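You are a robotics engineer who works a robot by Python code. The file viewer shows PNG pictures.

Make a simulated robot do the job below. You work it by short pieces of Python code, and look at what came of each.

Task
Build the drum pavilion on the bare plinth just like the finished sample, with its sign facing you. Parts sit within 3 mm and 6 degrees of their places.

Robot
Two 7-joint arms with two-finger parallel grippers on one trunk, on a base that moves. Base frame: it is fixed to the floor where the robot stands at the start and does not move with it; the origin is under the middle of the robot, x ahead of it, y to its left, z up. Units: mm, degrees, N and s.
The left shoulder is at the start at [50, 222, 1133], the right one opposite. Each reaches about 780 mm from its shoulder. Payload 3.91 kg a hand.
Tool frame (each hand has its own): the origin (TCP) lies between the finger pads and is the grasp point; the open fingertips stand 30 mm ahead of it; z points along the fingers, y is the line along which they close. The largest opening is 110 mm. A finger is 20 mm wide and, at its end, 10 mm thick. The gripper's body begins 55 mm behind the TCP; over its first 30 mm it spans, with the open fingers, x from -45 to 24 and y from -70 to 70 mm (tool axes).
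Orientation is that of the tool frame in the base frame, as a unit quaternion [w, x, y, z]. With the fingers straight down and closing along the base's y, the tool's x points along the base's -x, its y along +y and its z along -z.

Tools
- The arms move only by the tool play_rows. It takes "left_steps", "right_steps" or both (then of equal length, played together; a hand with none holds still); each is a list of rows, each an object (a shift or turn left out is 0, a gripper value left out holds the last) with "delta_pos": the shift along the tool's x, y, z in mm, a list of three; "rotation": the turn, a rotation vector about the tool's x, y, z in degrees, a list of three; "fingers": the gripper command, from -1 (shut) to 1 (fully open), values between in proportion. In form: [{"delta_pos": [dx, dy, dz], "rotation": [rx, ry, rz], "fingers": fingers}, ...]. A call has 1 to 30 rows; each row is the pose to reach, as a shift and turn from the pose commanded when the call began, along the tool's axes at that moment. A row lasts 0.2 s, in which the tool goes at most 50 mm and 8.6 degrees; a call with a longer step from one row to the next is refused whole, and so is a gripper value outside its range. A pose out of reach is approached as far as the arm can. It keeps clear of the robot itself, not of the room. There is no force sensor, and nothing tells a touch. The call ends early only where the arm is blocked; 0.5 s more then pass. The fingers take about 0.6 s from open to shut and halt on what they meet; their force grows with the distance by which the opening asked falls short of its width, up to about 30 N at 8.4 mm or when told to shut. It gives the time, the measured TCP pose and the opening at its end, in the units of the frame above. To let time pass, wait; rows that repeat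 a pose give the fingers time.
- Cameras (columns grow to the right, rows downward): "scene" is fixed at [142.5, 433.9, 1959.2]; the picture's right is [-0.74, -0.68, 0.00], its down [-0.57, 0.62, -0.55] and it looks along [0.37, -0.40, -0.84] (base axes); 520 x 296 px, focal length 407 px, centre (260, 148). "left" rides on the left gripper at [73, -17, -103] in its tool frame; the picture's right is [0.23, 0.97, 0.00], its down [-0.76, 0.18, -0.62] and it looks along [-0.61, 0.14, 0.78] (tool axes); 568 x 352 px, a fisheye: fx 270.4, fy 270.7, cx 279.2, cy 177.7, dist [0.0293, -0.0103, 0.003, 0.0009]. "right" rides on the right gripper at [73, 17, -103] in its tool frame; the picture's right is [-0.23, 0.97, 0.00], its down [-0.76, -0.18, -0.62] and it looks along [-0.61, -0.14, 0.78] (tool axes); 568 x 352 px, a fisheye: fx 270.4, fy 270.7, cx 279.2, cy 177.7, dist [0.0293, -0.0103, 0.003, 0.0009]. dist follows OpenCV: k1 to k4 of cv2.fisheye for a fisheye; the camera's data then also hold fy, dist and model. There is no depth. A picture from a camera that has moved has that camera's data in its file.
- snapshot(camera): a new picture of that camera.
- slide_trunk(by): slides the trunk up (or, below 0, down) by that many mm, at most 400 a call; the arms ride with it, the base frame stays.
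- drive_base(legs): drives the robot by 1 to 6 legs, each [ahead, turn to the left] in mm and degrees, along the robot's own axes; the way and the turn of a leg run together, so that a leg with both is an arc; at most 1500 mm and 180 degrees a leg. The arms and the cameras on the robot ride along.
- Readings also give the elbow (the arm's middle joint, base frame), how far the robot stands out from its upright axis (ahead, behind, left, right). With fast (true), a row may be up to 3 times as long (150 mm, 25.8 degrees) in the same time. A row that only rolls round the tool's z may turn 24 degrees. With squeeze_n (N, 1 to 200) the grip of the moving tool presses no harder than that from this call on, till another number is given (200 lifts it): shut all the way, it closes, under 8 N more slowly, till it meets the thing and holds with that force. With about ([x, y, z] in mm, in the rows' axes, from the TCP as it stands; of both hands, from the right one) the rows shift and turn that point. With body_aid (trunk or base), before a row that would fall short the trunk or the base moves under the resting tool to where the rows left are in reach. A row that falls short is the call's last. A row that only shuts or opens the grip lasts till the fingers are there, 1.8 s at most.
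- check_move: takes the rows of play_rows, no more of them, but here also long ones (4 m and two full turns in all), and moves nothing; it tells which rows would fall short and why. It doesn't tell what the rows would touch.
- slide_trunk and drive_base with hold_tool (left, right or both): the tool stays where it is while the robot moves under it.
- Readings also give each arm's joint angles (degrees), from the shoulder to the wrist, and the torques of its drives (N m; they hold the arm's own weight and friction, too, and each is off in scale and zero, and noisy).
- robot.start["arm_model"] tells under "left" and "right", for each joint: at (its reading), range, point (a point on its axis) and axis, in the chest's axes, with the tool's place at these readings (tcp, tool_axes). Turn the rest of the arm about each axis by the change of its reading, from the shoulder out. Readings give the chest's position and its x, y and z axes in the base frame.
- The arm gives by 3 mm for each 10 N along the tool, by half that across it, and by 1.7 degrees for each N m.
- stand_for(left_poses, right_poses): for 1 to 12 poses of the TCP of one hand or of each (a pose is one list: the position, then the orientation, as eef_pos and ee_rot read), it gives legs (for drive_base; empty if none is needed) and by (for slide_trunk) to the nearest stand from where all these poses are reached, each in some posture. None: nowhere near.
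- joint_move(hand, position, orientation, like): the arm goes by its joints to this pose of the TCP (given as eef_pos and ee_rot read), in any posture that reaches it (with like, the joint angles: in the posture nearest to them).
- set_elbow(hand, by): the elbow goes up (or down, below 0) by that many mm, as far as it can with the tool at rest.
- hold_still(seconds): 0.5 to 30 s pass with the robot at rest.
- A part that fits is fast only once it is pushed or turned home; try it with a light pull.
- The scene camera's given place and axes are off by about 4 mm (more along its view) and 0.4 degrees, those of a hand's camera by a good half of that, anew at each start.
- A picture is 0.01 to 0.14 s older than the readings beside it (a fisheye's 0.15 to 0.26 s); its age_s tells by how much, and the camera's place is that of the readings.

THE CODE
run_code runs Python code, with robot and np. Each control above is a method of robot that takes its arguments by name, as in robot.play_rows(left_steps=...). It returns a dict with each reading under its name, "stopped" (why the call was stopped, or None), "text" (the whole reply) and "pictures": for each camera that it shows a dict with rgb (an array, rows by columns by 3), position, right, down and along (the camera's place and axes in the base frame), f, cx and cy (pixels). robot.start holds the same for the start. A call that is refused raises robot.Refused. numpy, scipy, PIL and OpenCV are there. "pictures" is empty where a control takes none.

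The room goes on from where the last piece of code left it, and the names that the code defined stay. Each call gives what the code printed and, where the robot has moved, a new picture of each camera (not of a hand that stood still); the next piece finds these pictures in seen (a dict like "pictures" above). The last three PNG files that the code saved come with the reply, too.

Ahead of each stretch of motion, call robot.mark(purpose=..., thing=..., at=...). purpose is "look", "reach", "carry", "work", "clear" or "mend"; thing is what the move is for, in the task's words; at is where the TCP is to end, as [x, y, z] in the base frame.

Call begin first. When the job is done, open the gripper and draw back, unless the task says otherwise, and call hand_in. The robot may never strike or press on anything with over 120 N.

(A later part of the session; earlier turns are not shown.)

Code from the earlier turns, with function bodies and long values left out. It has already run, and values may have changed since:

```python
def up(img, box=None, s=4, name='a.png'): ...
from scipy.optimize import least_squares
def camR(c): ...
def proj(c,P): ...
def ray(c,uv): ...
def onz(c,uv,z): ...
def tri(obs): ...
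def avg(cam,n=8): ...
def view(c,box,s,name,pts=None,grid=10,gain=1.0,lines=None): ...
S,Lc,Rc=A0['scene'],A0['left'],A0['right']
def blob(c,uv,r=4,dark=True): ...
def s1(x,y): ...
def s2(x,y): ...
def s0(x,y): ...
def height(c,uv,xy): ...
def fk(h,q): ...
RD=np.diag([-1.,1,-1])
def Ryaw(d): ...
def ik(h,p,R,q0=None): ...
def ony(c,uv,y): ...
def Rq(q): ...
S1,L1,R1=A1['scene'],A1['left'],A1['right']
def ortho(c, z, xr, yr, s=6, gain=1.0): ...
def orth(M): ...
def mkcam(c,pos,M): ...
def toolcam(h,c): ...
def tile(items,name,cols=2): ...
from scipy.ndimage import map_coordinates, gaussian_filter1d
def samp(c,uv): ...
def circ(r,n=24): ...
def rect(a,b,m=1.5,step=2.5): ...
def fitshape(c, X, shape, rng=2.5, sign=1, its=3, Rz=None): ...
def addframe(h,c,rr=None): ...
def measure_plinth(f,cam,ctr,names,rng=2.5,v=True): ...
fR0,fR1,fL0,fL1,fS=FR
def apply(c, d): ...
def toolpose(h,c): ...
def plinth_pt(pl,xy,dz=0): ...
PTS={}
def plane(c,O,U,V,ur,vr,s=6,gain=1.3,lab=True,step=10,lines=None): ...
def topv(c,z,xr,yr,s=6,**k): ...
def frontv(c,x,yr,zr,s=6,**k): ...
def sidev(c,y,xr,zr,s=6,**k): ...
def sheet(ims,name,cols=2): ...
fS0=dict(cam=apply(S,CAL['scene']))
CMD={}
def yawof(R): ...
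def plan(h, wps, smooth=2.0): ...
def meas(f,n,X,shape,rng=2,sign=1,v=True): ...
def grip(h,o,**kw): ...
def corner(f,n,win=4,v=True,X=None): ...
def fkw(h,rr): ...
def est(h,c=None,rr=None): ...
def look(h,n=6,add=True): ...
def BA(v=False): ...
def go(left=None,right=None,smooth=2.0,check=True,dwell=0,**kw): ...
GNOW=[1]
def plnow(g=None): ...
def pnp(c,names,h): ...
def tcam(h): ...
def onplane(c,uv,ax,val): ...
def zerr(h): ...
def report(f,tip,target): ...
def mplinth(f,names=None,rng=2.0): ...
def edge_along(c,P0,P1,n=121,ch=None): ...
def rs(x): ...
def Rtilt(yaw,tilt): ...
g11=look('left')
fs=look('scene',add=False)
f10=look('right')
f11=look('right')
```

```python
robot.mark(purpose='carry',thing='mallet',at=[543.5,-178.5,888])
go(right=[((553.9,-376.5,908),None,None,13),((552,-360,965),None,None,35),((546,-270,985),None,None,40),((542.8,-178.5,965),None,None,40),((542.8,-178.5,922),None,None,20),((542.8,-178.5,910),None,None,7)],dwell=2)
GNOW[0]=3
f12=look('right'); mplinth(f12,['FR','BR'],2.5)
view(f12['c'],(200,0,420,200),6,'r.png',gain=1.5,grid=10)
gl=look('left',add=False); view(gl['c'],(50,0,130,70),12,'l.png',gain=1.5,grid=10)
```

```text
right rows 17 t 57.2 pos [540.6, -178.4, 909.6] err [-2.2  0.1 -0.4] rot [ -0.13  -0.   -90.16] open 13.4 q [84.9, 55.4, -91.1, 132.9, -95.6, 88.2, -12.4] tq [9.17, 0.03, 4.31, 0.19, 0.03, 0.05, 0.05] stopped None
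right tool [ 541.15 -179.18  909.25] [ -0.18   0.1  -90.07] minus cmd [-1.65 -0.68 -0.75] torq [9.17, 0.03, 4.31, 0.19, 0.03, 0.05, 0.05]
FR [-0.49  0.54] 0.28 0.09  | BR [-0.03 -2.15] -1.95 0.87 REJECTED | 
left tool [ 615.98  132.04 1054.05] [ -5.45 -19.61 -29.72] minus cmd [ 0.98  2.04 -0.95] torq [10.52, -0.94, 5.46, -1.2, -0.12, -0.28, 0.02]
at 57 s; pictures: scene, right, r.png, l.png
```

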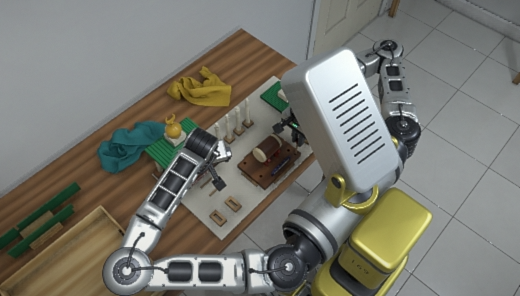

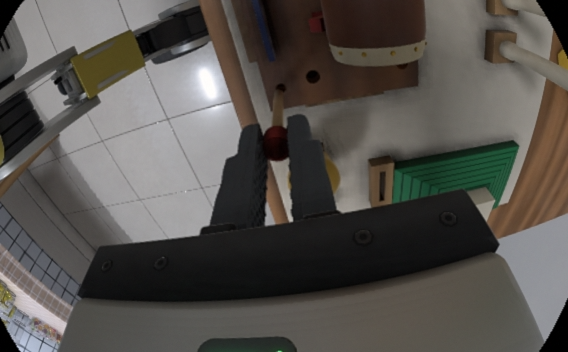

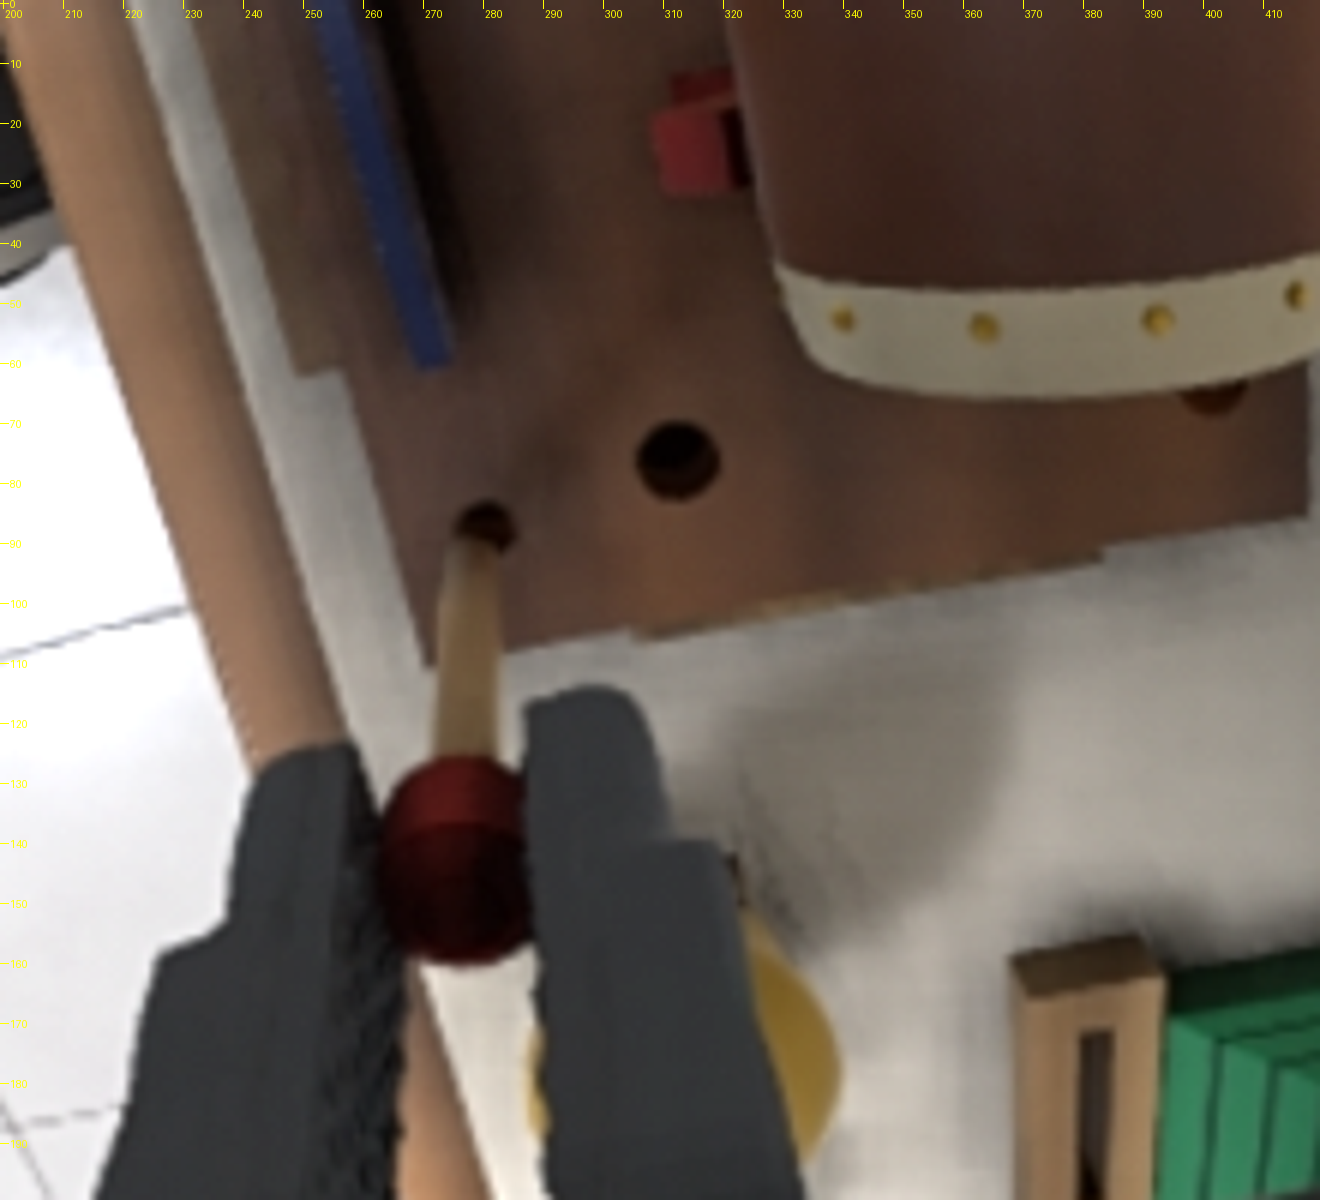

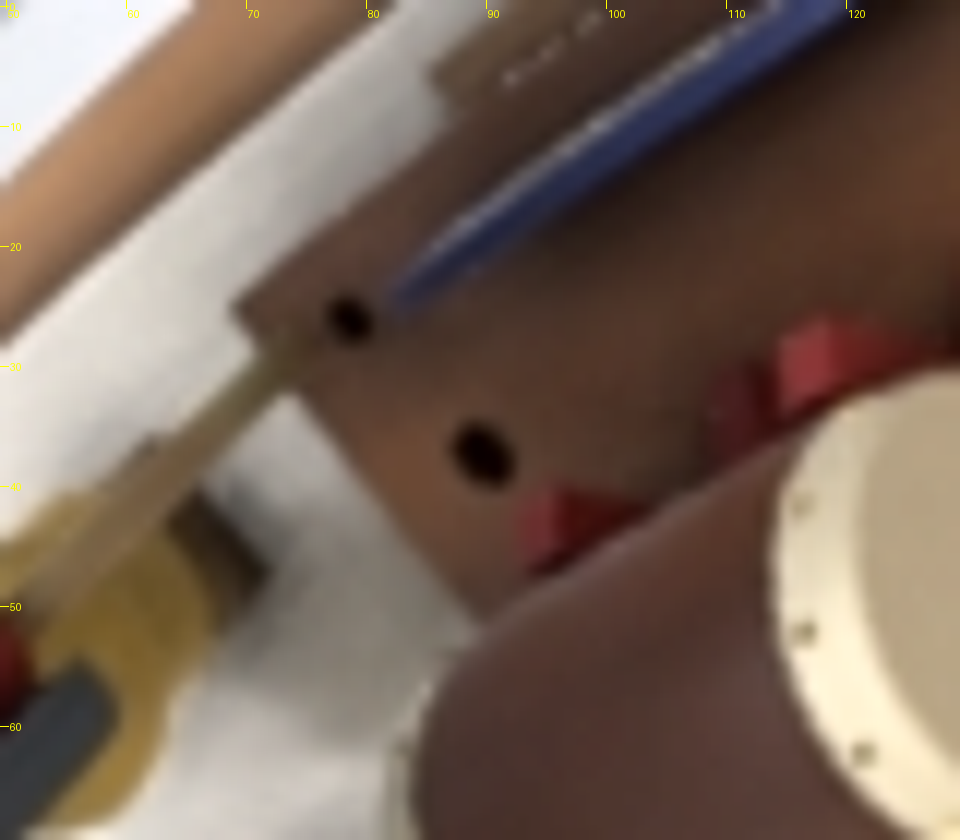

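```python
BA(); p,R=f12['tool']; print(p,f12['d'],f12['cam']['position']); H=plinth_pt(plnow(),(-62,-72)); print(H)
a=np.linspace(0,2*np.pi,40)
def ring(c,r): return list(zip(c[1]+r*np.cos(a),c[0]+r*np.sin(a)))
ztip=p[2]-(882.9-786.8)
sheet([topv(f12['cam'],809.15,(534,554),(-196,-170),24,gain=2.6,step=2,lines=[ring(H,3.6)]),topv(f12['cam'],ztip,(534,554),(-196,-170),24,gain=2.6,step=2),topv(f12['cam'],ztip+14.6,(534,554),(-196,-170),24,gain=2.6,step=2),topv(f11['cam'],801.4,(544,564),(-394,-368),24,gain=1.6,step=2)],'a.png',2)
```

```text
L [ 3.36  0.68  0.9  -0.25  0.01 -0.33] R [ 1.   -0.99  2.24 -0.25  0.1   0.18] plinth [ 607.73 -106.42  809.17   -0.14] now [ 606.42 -106.34  809.17   -0.48] cost 155.3 526
[ 541.27 -179.18  909.26] [ 0.11 -0.01 -0.02  0.    0.01  0.  ] [ 559.6  -106.74 1009.77]
[ 543.83 -177.82  809.17]
at 57 s; pictures: a.png
```

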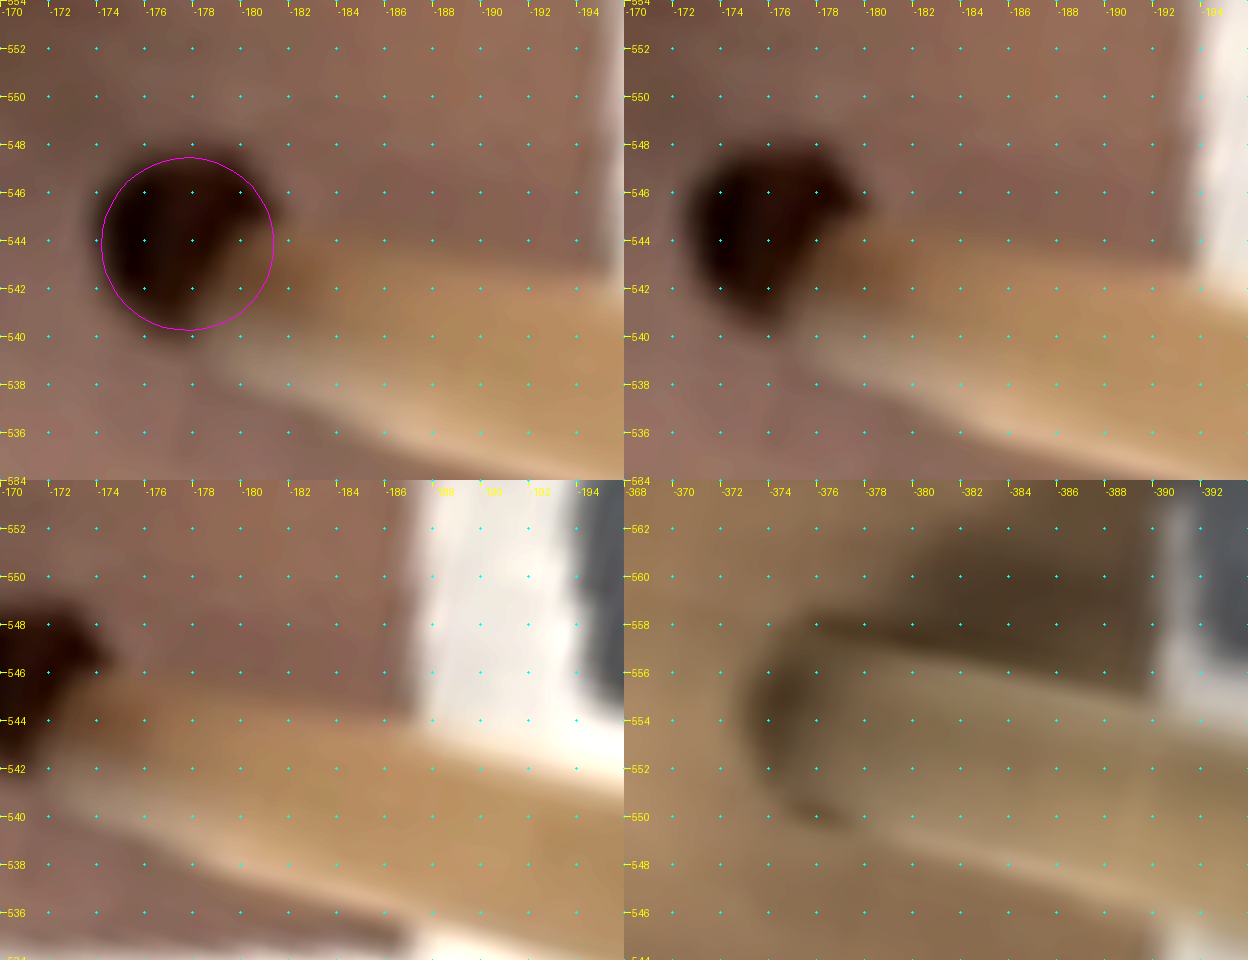

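```python
c=CMD['right'][0]
go(right=[((c[0]+1.6,c[1]+1.2,c[2]-2.8),None,None,4)],smooth=1,dwell=2)
f13=look('right'); mplinth(f13,['FR'],2.5); BA(); p,R=f13['tool']; print(p,f13['d'])
H=plinth_pt(plnow(),(-62,-72)); print(H)
ztip=p[2]-(882.9-786.8)
sheet([topv(f13['cam'],809.15,(534,554),(-196,-170),24,gain=2.6,step=2,lines=[ring(H,3.6)]),topv(f13['cam'],ztip,(534,554),(-196,-170),24,gain=2.6,step=2,lines=[ring(H,3.6)])],'a.png',2)
```

```text
right rows 4 t 58.1 pos [543.0, -176.8, 907.8] err [-1.4  0.5  0.6] rot [ -0.25   0.13 -90.  ] open 13.4 q [84.6, 54.7, -91.2, 132.3, -96.0, 88.1, -12.3] tq [9.2, 0.79, 4.22, 0.46, -0.03, -0.01, 0.05] stopped None
right tool [ 542.7  -176.83  906.93] [ -0.17   0.1  -90.  ] minus cmd [-1.7   0.47 -0.27] torq [9.2, 0.79, 4.22, 0.46, -0.03, -0.01, 0.05]
FR [-0.7   0.26] 0.21 0.06  | 
L [ 3.36  0.68  0.9  -0.25  0.01 -0.33] R [ 1.   -0.99  2.24 -0.25  0.1   0.18] plinth [ 607.73 -106.42  809.17   -0.14] now [ 606.17 -106.26  809.17   -0.54] cost 156.3 534
[ 543.01 -176.93  906.98] [ 0.28  0.05 -0.02 -0.    0.02  0.01]
[ 543.49 -177.67  809.17]
at 58 s; pictures: scene, a.png
```

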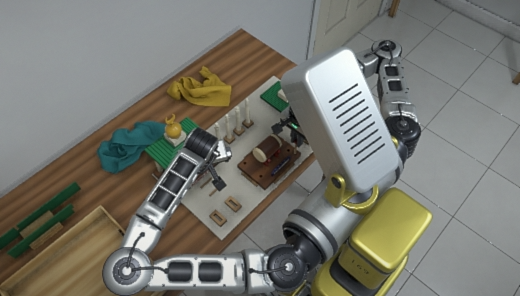

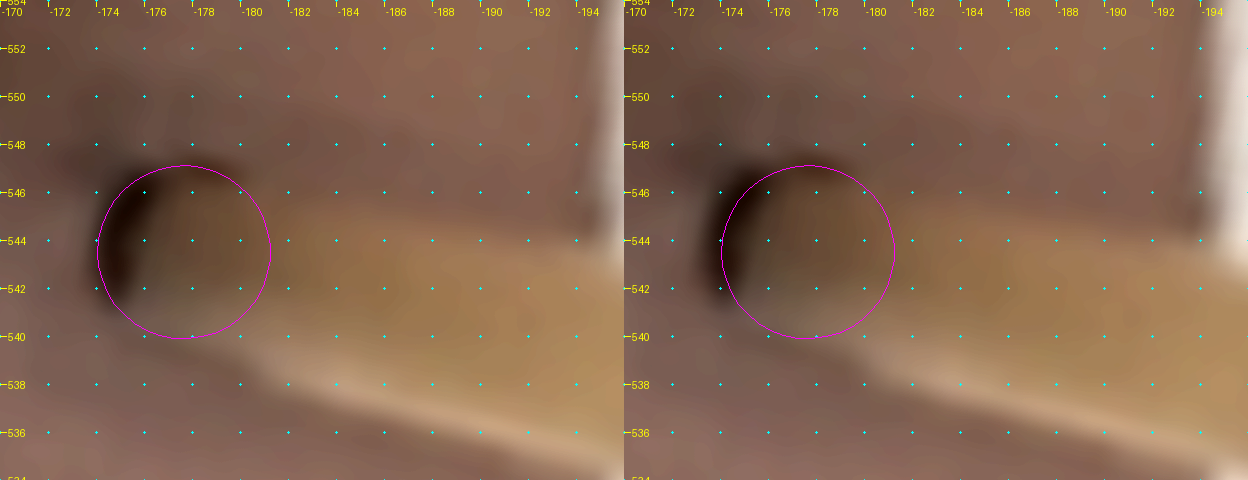

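```python
c=CMD['right'][0]; xy=(c[0]+0.2,c[1]-0.1)
go(right=[((*xy,900),None,None,4)],smooth=1)
e=zerr('right'); print('zerr',e)
if e<1.5:
    go(right=[((*xy,889),None,None,4)],smooth=1); print('zerr',zerr('right'))
f14=look('right',add=False)
view(f14['c'],(230,50,330,180),8,'r.png',gain=1.8,grid=5)
```

```text
right rows 3 t 59.1 pos [544.7, -177.8, 899.9] err [ 0.1 -0.4 -0.1] rot [ -0.25  -0.25 -90.  ] open 13.4 q [83.7, 54.6, -91.9, 132.1, -97.4, 87.5, -12.3] tq [8.68, -0.32, 4.06, 0.43, 0.02, -0.36, 0.05] stopped None
zerr -0.4191498120973165
right rows 4 t 60.2 pos [544.6, -177.3, 890.1] err [0.  0.1 1.1] rot [ -0.25   0.13 -90.16] open 13.4 q [82.2, 54.5, -92.8, 131.6, -99.3, 86.4, -12.5] tq [8.84, 0.87, 4.16, 0.86, -0.05, -0.14, 0.02] stopped None
zerr 0.40327096258715756
right tool [ 543.86 -177.4   889.4 ] [ -0.22   0.05 -90.09] minus cmd [-0.74 -0.    0.4 ] torq [8.84, 0.87, 4.16, 0.86, -0.05, -0.14, 0.02]
at 60 s; pictures: scene, right, r.png
```

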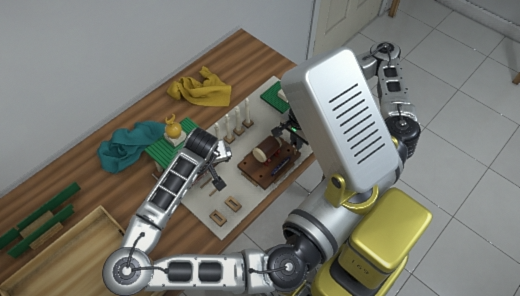

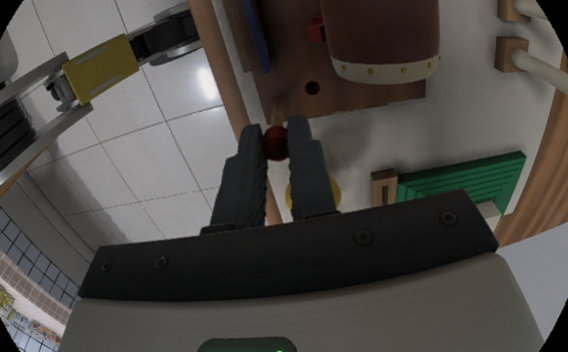

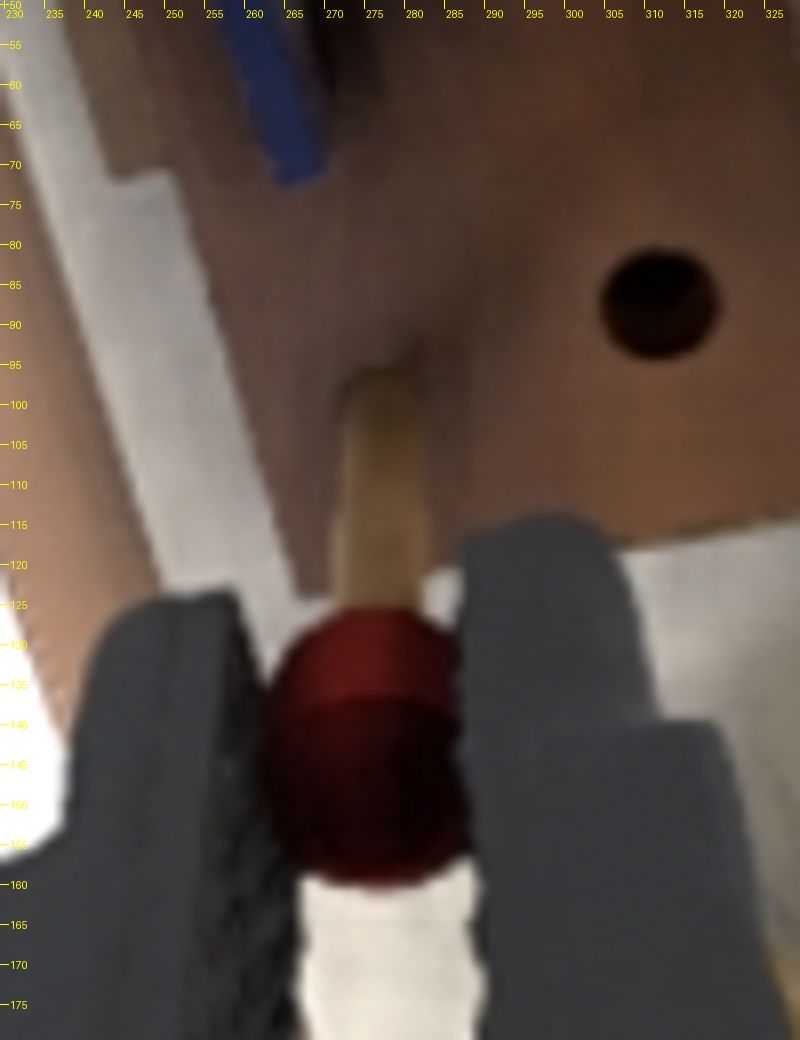

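```python
def redblob(c,uv,r=9):
    I=c['rgb'].astype(float); iu,iv=int(uv[0]),int(uv[1]); yy,xx=np.mgrid[iv-r:iv+r+1,iu-r:iu+r+1]; p=I[iv-r:iv+r+1,iu-r:iu+r+1]
    q=p[...,0]/(p.sum(2)+1); w=np.clip((q-.5)/.06,0,1)*(np.hypot(xx-uv[0],yy-uv[1])<r); return np.array([(w*xx).sum(),(w*yy).sum()])/w.sum()
print('sample head',tri([(fL1['cam'],redblob(L1,(178.7,133.5),8)),(g11['cam'],redblob(g11['c'],(239,101.5),9)),(fR1['cam'],(432.8,120.6))]))
print('loose head',tri([(fR0['cam'],redblob(Rc,(196.3,190.3),6)),(fR1['cam'],redblob(R1,(137.7,71.4),7)),(f10['cam'],redblob(f10['c'],(276.5,111),16))]))
view(g11['c'],(160,75,250,175),10,'l.png',gain=1.1,grid=10)
view(f14['c'],(470,0,568,130),9,'r.png',gain=1.3,grid=10)
sheet([frontv(f['cam'],754.7,(-195,-10),(785,945),3.4,gain=1.1) for f in (fR1,fL1,g11,fS0)],'a.png',2)
```

```text
sample head (array([725.17,  28.87, 868.82]), [array([-0. ,  0.1]), array([0.1, 0.2]), array([-0.1, -0.3])])
loose head (array([ 554.77, -376.28,  862.63]), [array([ 0.1, -0. ]), array([-0.2, -0.1]), array([ 0.2, -0.3])])
at 60 s; pictures: l.png, r.png, a.png
```

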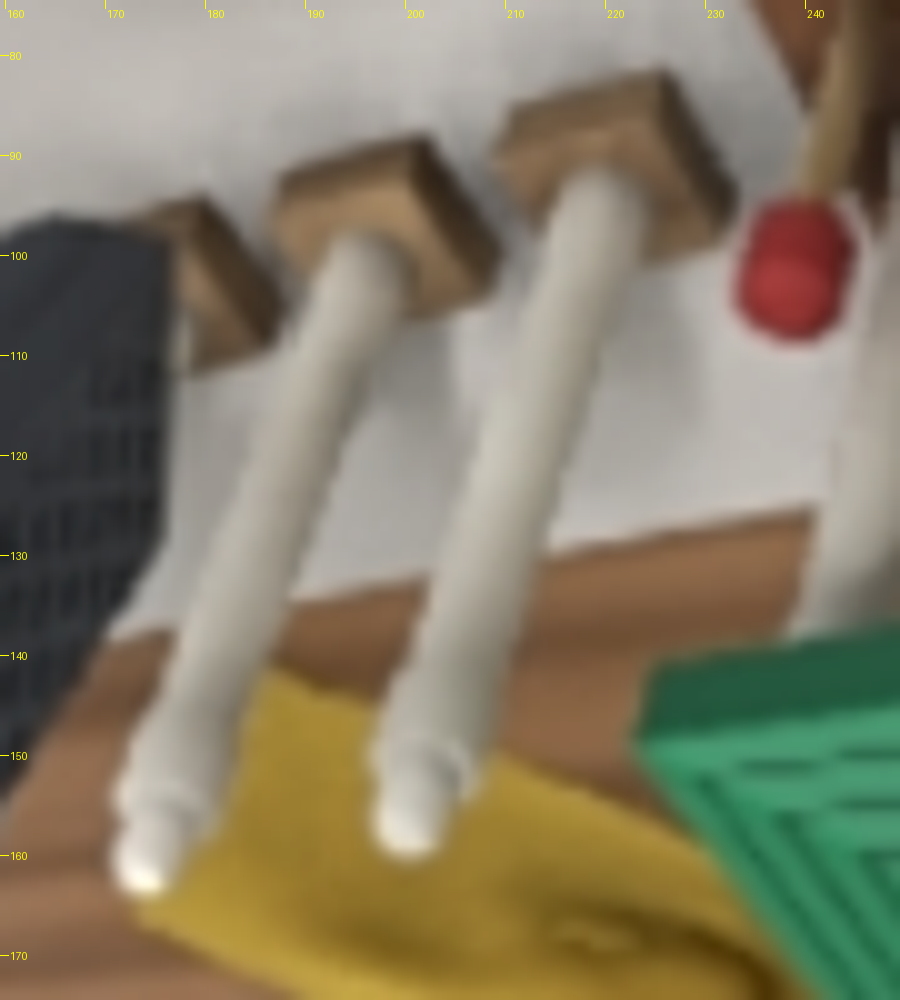

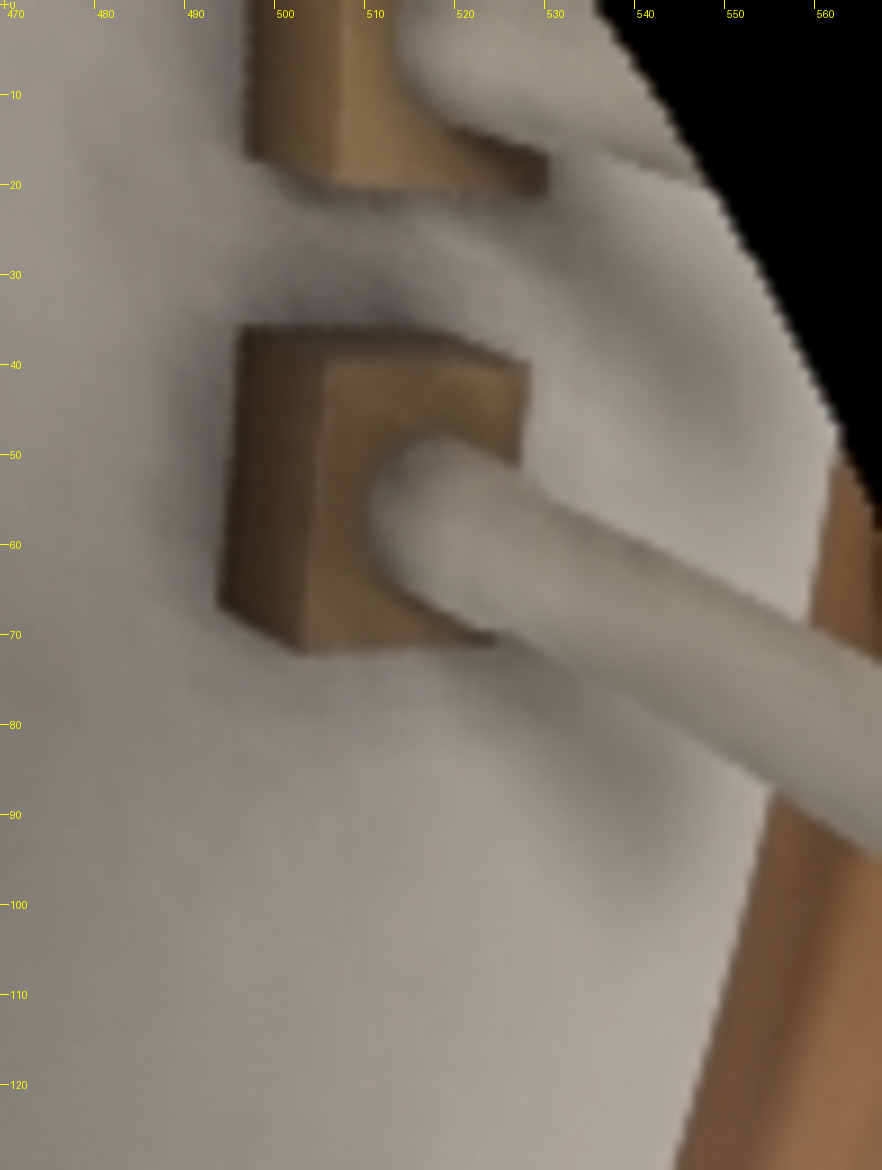

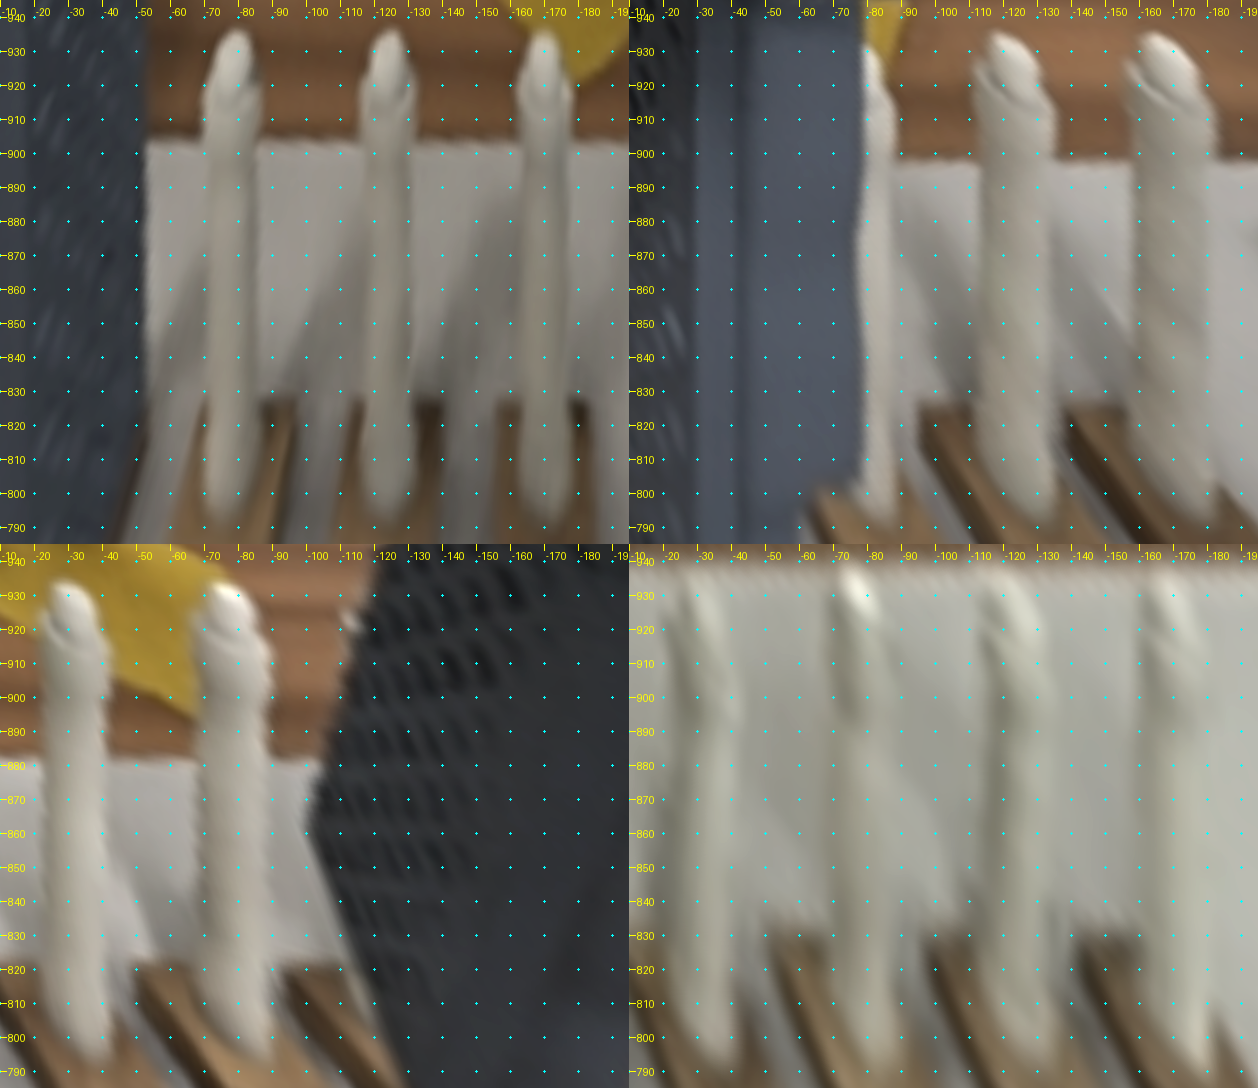

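```python
robot.mark(purpose='clear',thing='mallet',at=[544,-178,935])
grip('right',28)
c=CMD['right'][0]
robot.mark(purpose='reach',thing='first column',at=[754.7,-170.2,930])
go(right=[((c[0],c[1],925),None,None,20),((570,-180,975),-82,None,35),((754.7,-170.2,990),0,32,45),((754.7,-170.2,968),None,None,14)],dwell=2)
f15=look('right')
view(f15['c'],(160,0,460,230),4.3,'r.png',gain=1.2,grid=10)
fs=look('scene',add=False); view(fs['c'],(235,130,315,200),12,'s.png',gain=1.4)
```

```text
right grip t 60.8 pos [544.6, -177.3, 890.1] err [0.  0.1 1.1] open 28.4 None
right rows 20 t 64.9 pos [754.6, -170.5, 968.3] err [-0.1 -0.3  0.3] rot [-0.11  0.   -0.11] open 31.4 q [91.7, 31.4, -86.7, 77.0, -89.6, 94.6, -134.3] tq [14.66, -0.21, 4.86, -0.11, -0.03, -0.03, 0.08] stopped None
right tool [ 754.6  -170.22  968.65] [-0.16  0.05 -0.08] minus cmd [-0.1  -0.02  0.65] torq [14.66, -0.21, 4.86, -0.11, -0.03, -0.03, 0.08]
at 65 s; pictures: scene, right, r.png, s.png
```

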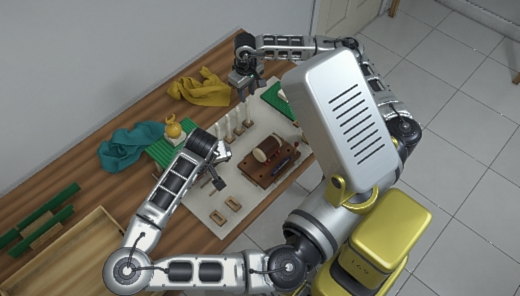

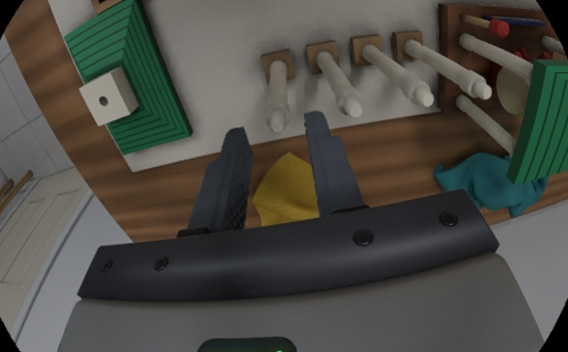

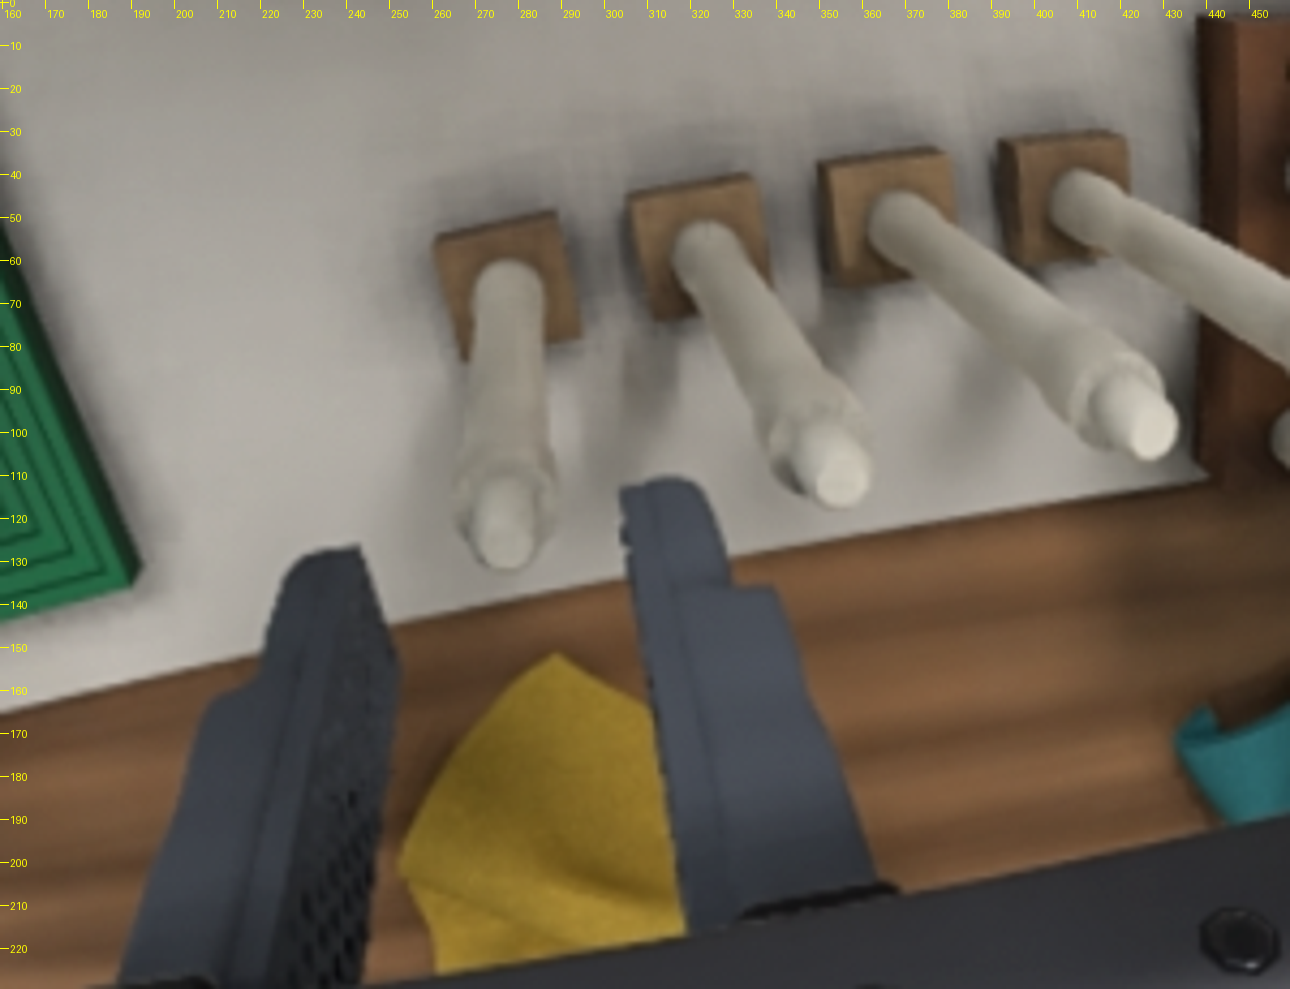

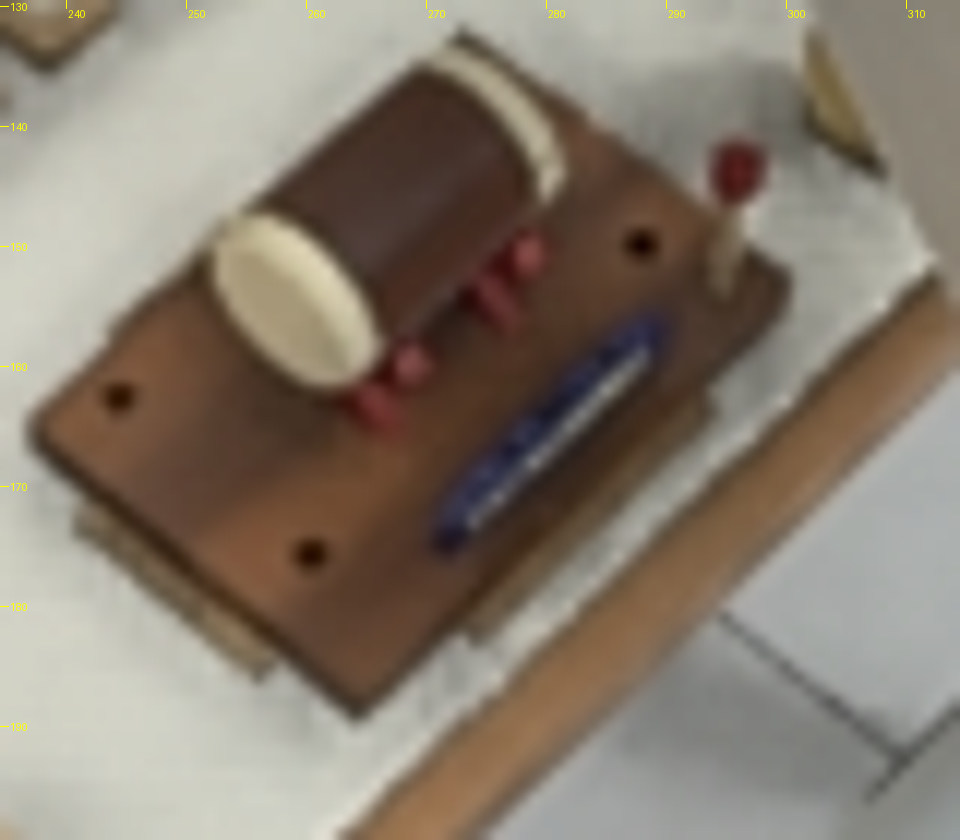

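```python
meas(f15,'_roofhole',PTS['_roofhole'],circ(5.2),2); corner(f15,'matBR'); 
f15['obs'].update(c4=(277.4,125.3),c3=(354.7,110.6),c2=(427.2,99.8))
g11['obs'].update(c2=(174.1,161),c1=(200.4,157.3)); f15['obs']['c1']=(484.3,92)
BA(); print(f15['tool'][0],f15['d'],[PTS[k] for k in ('c1','c2','c3','c4')])
sheet([topv(f15['cam'],z,(732,778),(-190,-10),7,gain=1.3,step=5) for z in (801.4,918,929)],'a.png',1)
view(f15['c'],(455,60,510,115),14,'r.png',gain=1.2,grid=5)
```

```text
right _roofhole [ 721.54 -339.59  847.05] 0.1 0.09
matBR [132.82 172.4 ] [132.47 171.76]
L [ 3.39  0.69  0.83 -0.24  0.   -0.33] R [ 0.93 -1.03  2.25 -0.27  0.13  0.17] plinth [ 607.66 -106.39  809.25   -0.13] now [ 606.13 -106.24  809.25   -0.52] cost 164.3 558
[ 755.03 -170.35  968.53] [-0.06  0.21  0.37 -0.03  0.01 -0.02] [array([755.15, -32.41, 927.48]), array([754.95, -77.75, 928.18]), array([ 755.01, -124.05,  927.66]), array([ 755.12, -170.17,  927.23])]
at 65 s; pictures: a.png, r.png
```

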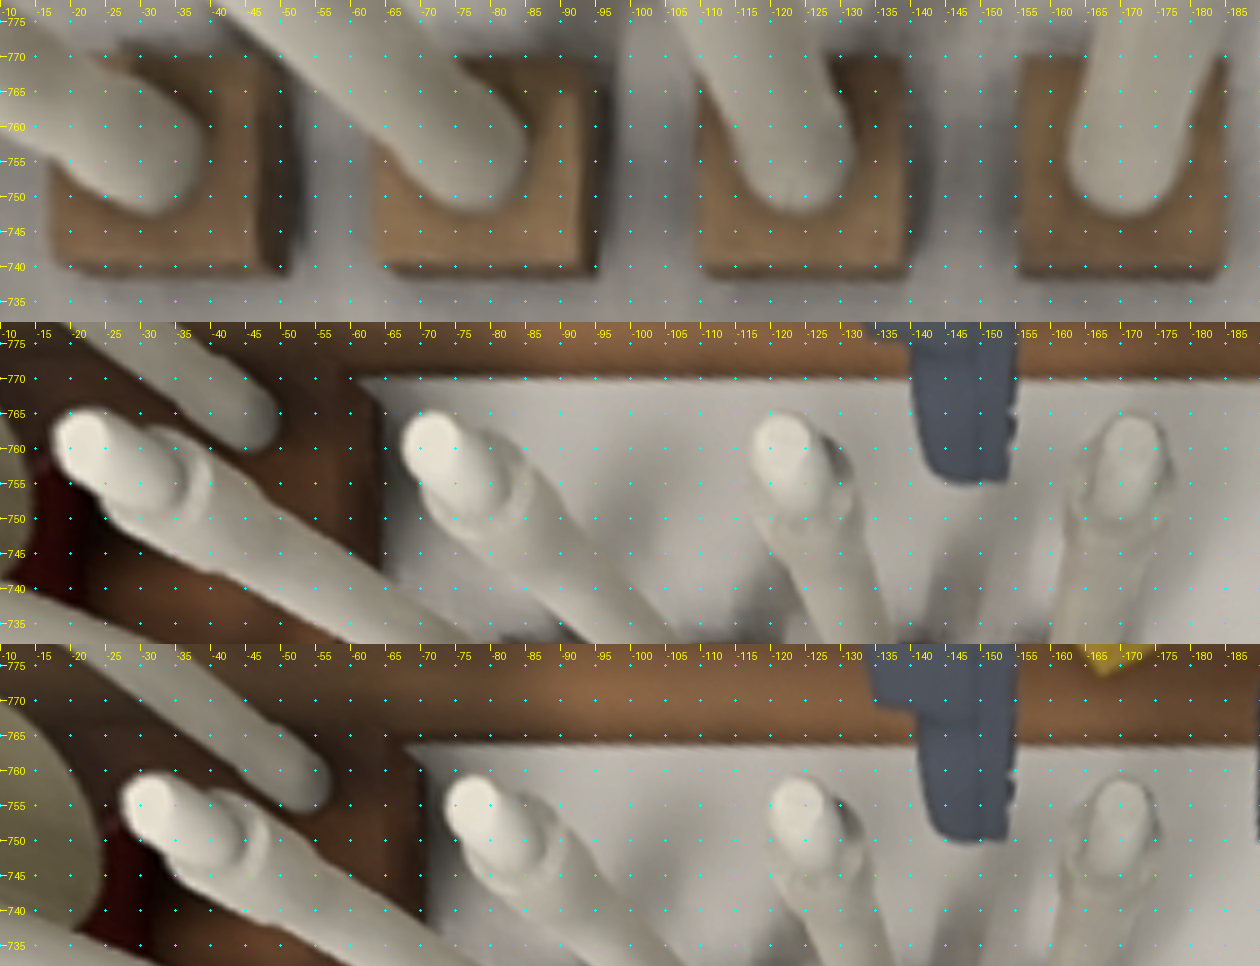

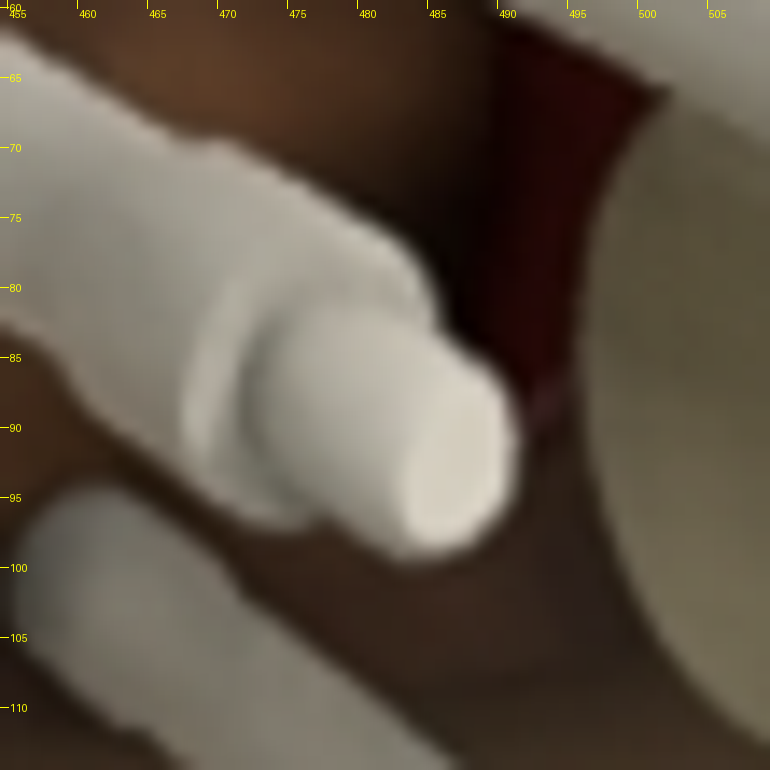

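```python
go(right=[((754.7,-170.0,930.5),None,26,14)],smooth=1.5)
grip('right',0)
f16=look('right'); meas(f16,'_roofhole',PTS['_roofhole'],circ(5.2),2); corner(f16,'matBR'); BA(); print(f16['tool'][0],f16['d'])
view(f16['c'],(230,50,380,200),7,'r.png',gain=1.4,grid=10)
sheet([topv(f16['cam'],z,(735,775),(-190,-105),12,gain=1.3,step=5) for z in (803,)],'a.png',1)
```

```text
right rows 5 t 66.3 pos [754.5, -170.6, 930.5] err [-0.2 -0.6  0. ] rot [-0.11  0.   -0.11] open 26.4 q [88.1, 31.8, -88.0, 77.8, -91.9, 90.8, -134.1] tq [14.56, 0.42, 4.95, -0.11, -0.04, -0.04, 0.03] stopped None
right grip t 66.8 pos [754.6, -170.7, 930.4] err [-0.1 -0.7 -0.1] open 14.7 None
right tool [ 753.87 -170.91  931.07] [-0.17  0.03 -0.07] minus cmd [-0.83 -0.91  0.57] torq [15.02, -0.05, 4.96, -0.09, 0.01, 0.02, 0.05]
right _roofhole [ 722.1  -339.32  847.42] 0.08 0.11
matBR [122.62 189.65] [122.7  189.72]
L [ 3.39  0.69  0.83 -0.24  0.   -0.33] R [ 0.92 -1.02  2.25 -0.27  0.13  0.17] plinth [ 607.65 -106.4   809.25   -0.13] now [ 606.13 -106.24  809.25   -0.52] cost 164.5 568
[ 753.95 -170.91  931.07] [ 0.01  0.05  0.05 -0.    0.   -0.  ]
at 67 s; pictures: scene, right, r.png, a.png
```

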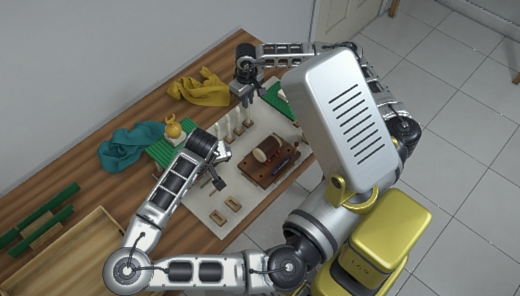

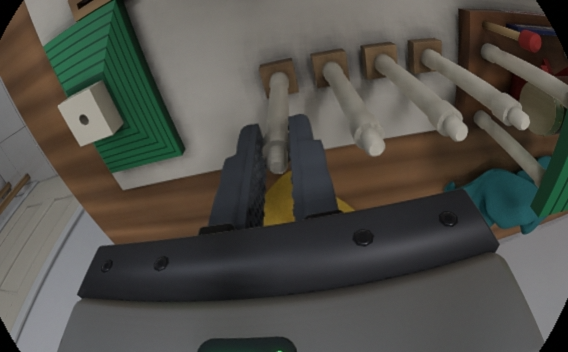

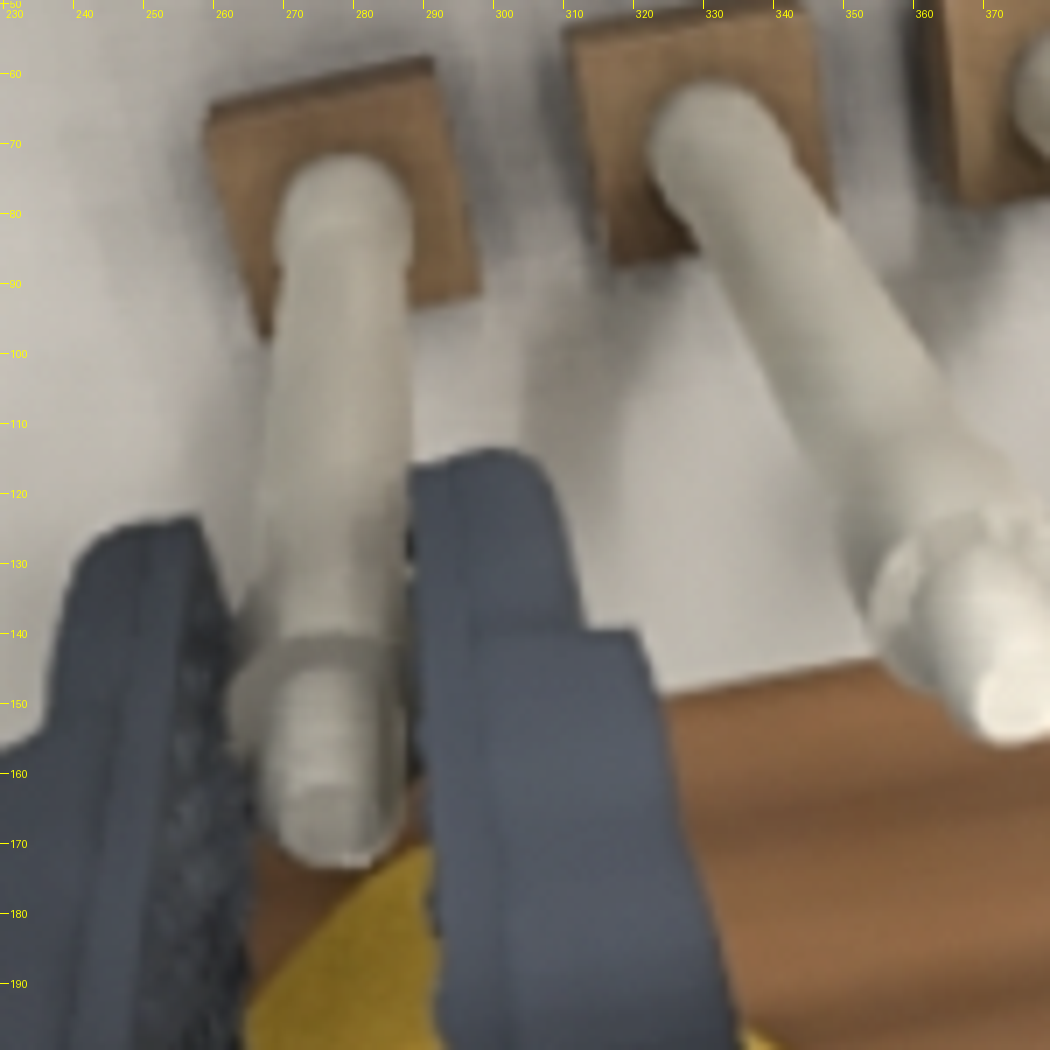

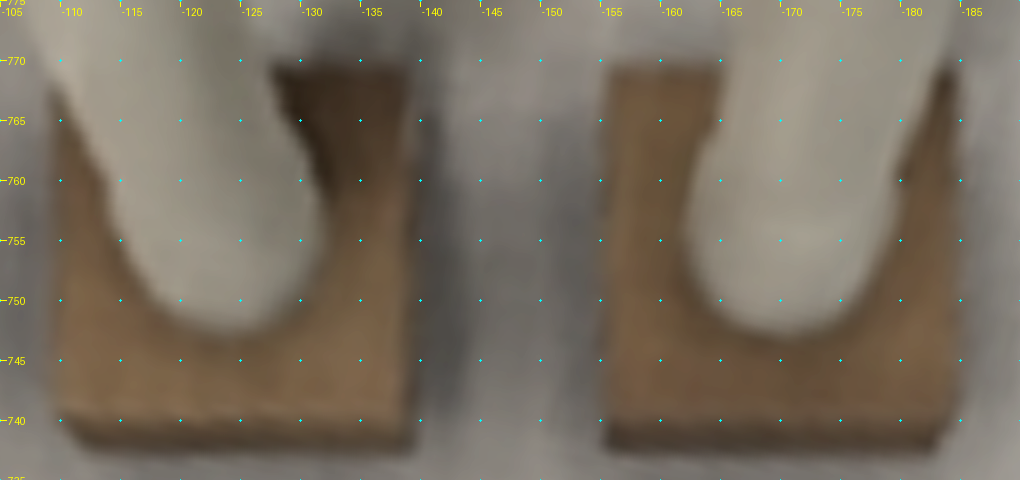

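```python
def fitfoot(c,X,r=7.9,span=72,rng=2.0):
    # centre of a column's foot ring from the arc that faces the camera
    X=np.array(X,float)
    for it in range(4):
        v=c['position'][:2]-X[:2]; a=np.arctan2(v[1],v[0])+np.radians(np.linspace(-span,span,25)); N=np.c_[np.cos(a),np.sin(a),0*a]
        t=np.linspace(-rng,rng,41); Q=X+N[:,None]*(r+t)[None,:,None]; I=samp(c,proj(c,Q.reshape(-1,3)).reshape(25,41,2))
        G=gaussian_filter1d(-np.gradient(I[...,1]+I[...,2],axis=1),2,axis=1); W=np.clip(G-.6*G.max(1,keepdims=True),0,None); d=(W*t).sum(1)/(W.sum(1)+1e-9)
        s=least_squares(lambda x:N[:,:2]@x-d,np.zeros(2),loss='soft_l1',f_scale=.2); X[:2]+=s.x
    return X,round(float(np.sqrt(np.mean(s.fun**2))),2)
for r_ in (7.5,7.7,7.9): print(r_,[fitfoot(f['cam'],(755,y,803),r_) for f in (f15,f16) for y in (-170.2,-124)])
p,R=f16['tool']; Xf=fitfoot(f16['cam'],(755,-170.2,803),7.7)[0]; FOOT=R.T@(Xf-p); print('foot in tool',FOOT)
H=plinth_pt(plnow(),(-36,-68)); T=H[:2]-(RD@FOOT)[:2]; print(H,T)
robot.mark(purpose='carry',thing='first column',at=[*T,937.3])
cx,cy=T[0]+0.5,T[1]+0.3
go(right=[((755.2,-169.6,955),None,None,13),((740,-176,982),None,None,30),((650,-184,985),None,None,40),((cx,cy,982),None,None,35),((cx,cy,966),None,None,12),((cx,cy,957),None,None,6)],dwell=2)
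f17=look('right')
view(f17['c'],(200,0,460,200),5,'r.png',gain=1.5,grid=10)
```

```text
7.5 [(array([ 754.62, -170.3 ,  803.  ]), 0.14), (array([ 755.13, -123.88,  803.  ]), 0.21), (array([ 754.8 , -170.17,  803.  ]), 0.06), (array([ 755.25, -123.75,  803.  ]), 0.22)]
7.7 [(array([ 754.86, -170.34,  803.  ]), 0.12), (array([ 755.36, -123.85,  803.  ]), 0.19), (array([ 755.04, -170.22,  803.  ]), 0.09), (array([ 755.49, -123.7 ,  803.  ]), 0.21)]
7.9 [(array([ 755.1, -170.4,  803. ]), 0.13), (array([ 755.6 , -123.81,  803.  ]), 0.19), (array([ 755.28, -170.27,  803.  ]), 0.14), (array([ 755.75, -123.63,  803.  ]), 0.21)]
foot in tool [ -1.15   1.08 128.06]
[ 569.51 -173.91  809.25] [ 568.36 -174.99]
right rows 15 t 69.9 pos [567.9, -174.9, 957.3] err [-1.  -0.2  0.3] rot [-0.11  0.   -0.11] open 14.7 q [89.4, 52.5, -85.4, 127.3, -87.8, 93.7, -105.2] tq [10.13, 0.3, 4.54, -0.48, 0.02, 0.06, 0.05] stopped None
right tool [ 567.65 -175.01  956.72] [-0.2   0.04 -0.08] minus cmd [-1.21 -0.33 -0.28] torq [10.13, 0.3, 4.54, -0.48, 0.02, 0.06, 0.05]
at 70 s; pictures: scene, right, r.png
```

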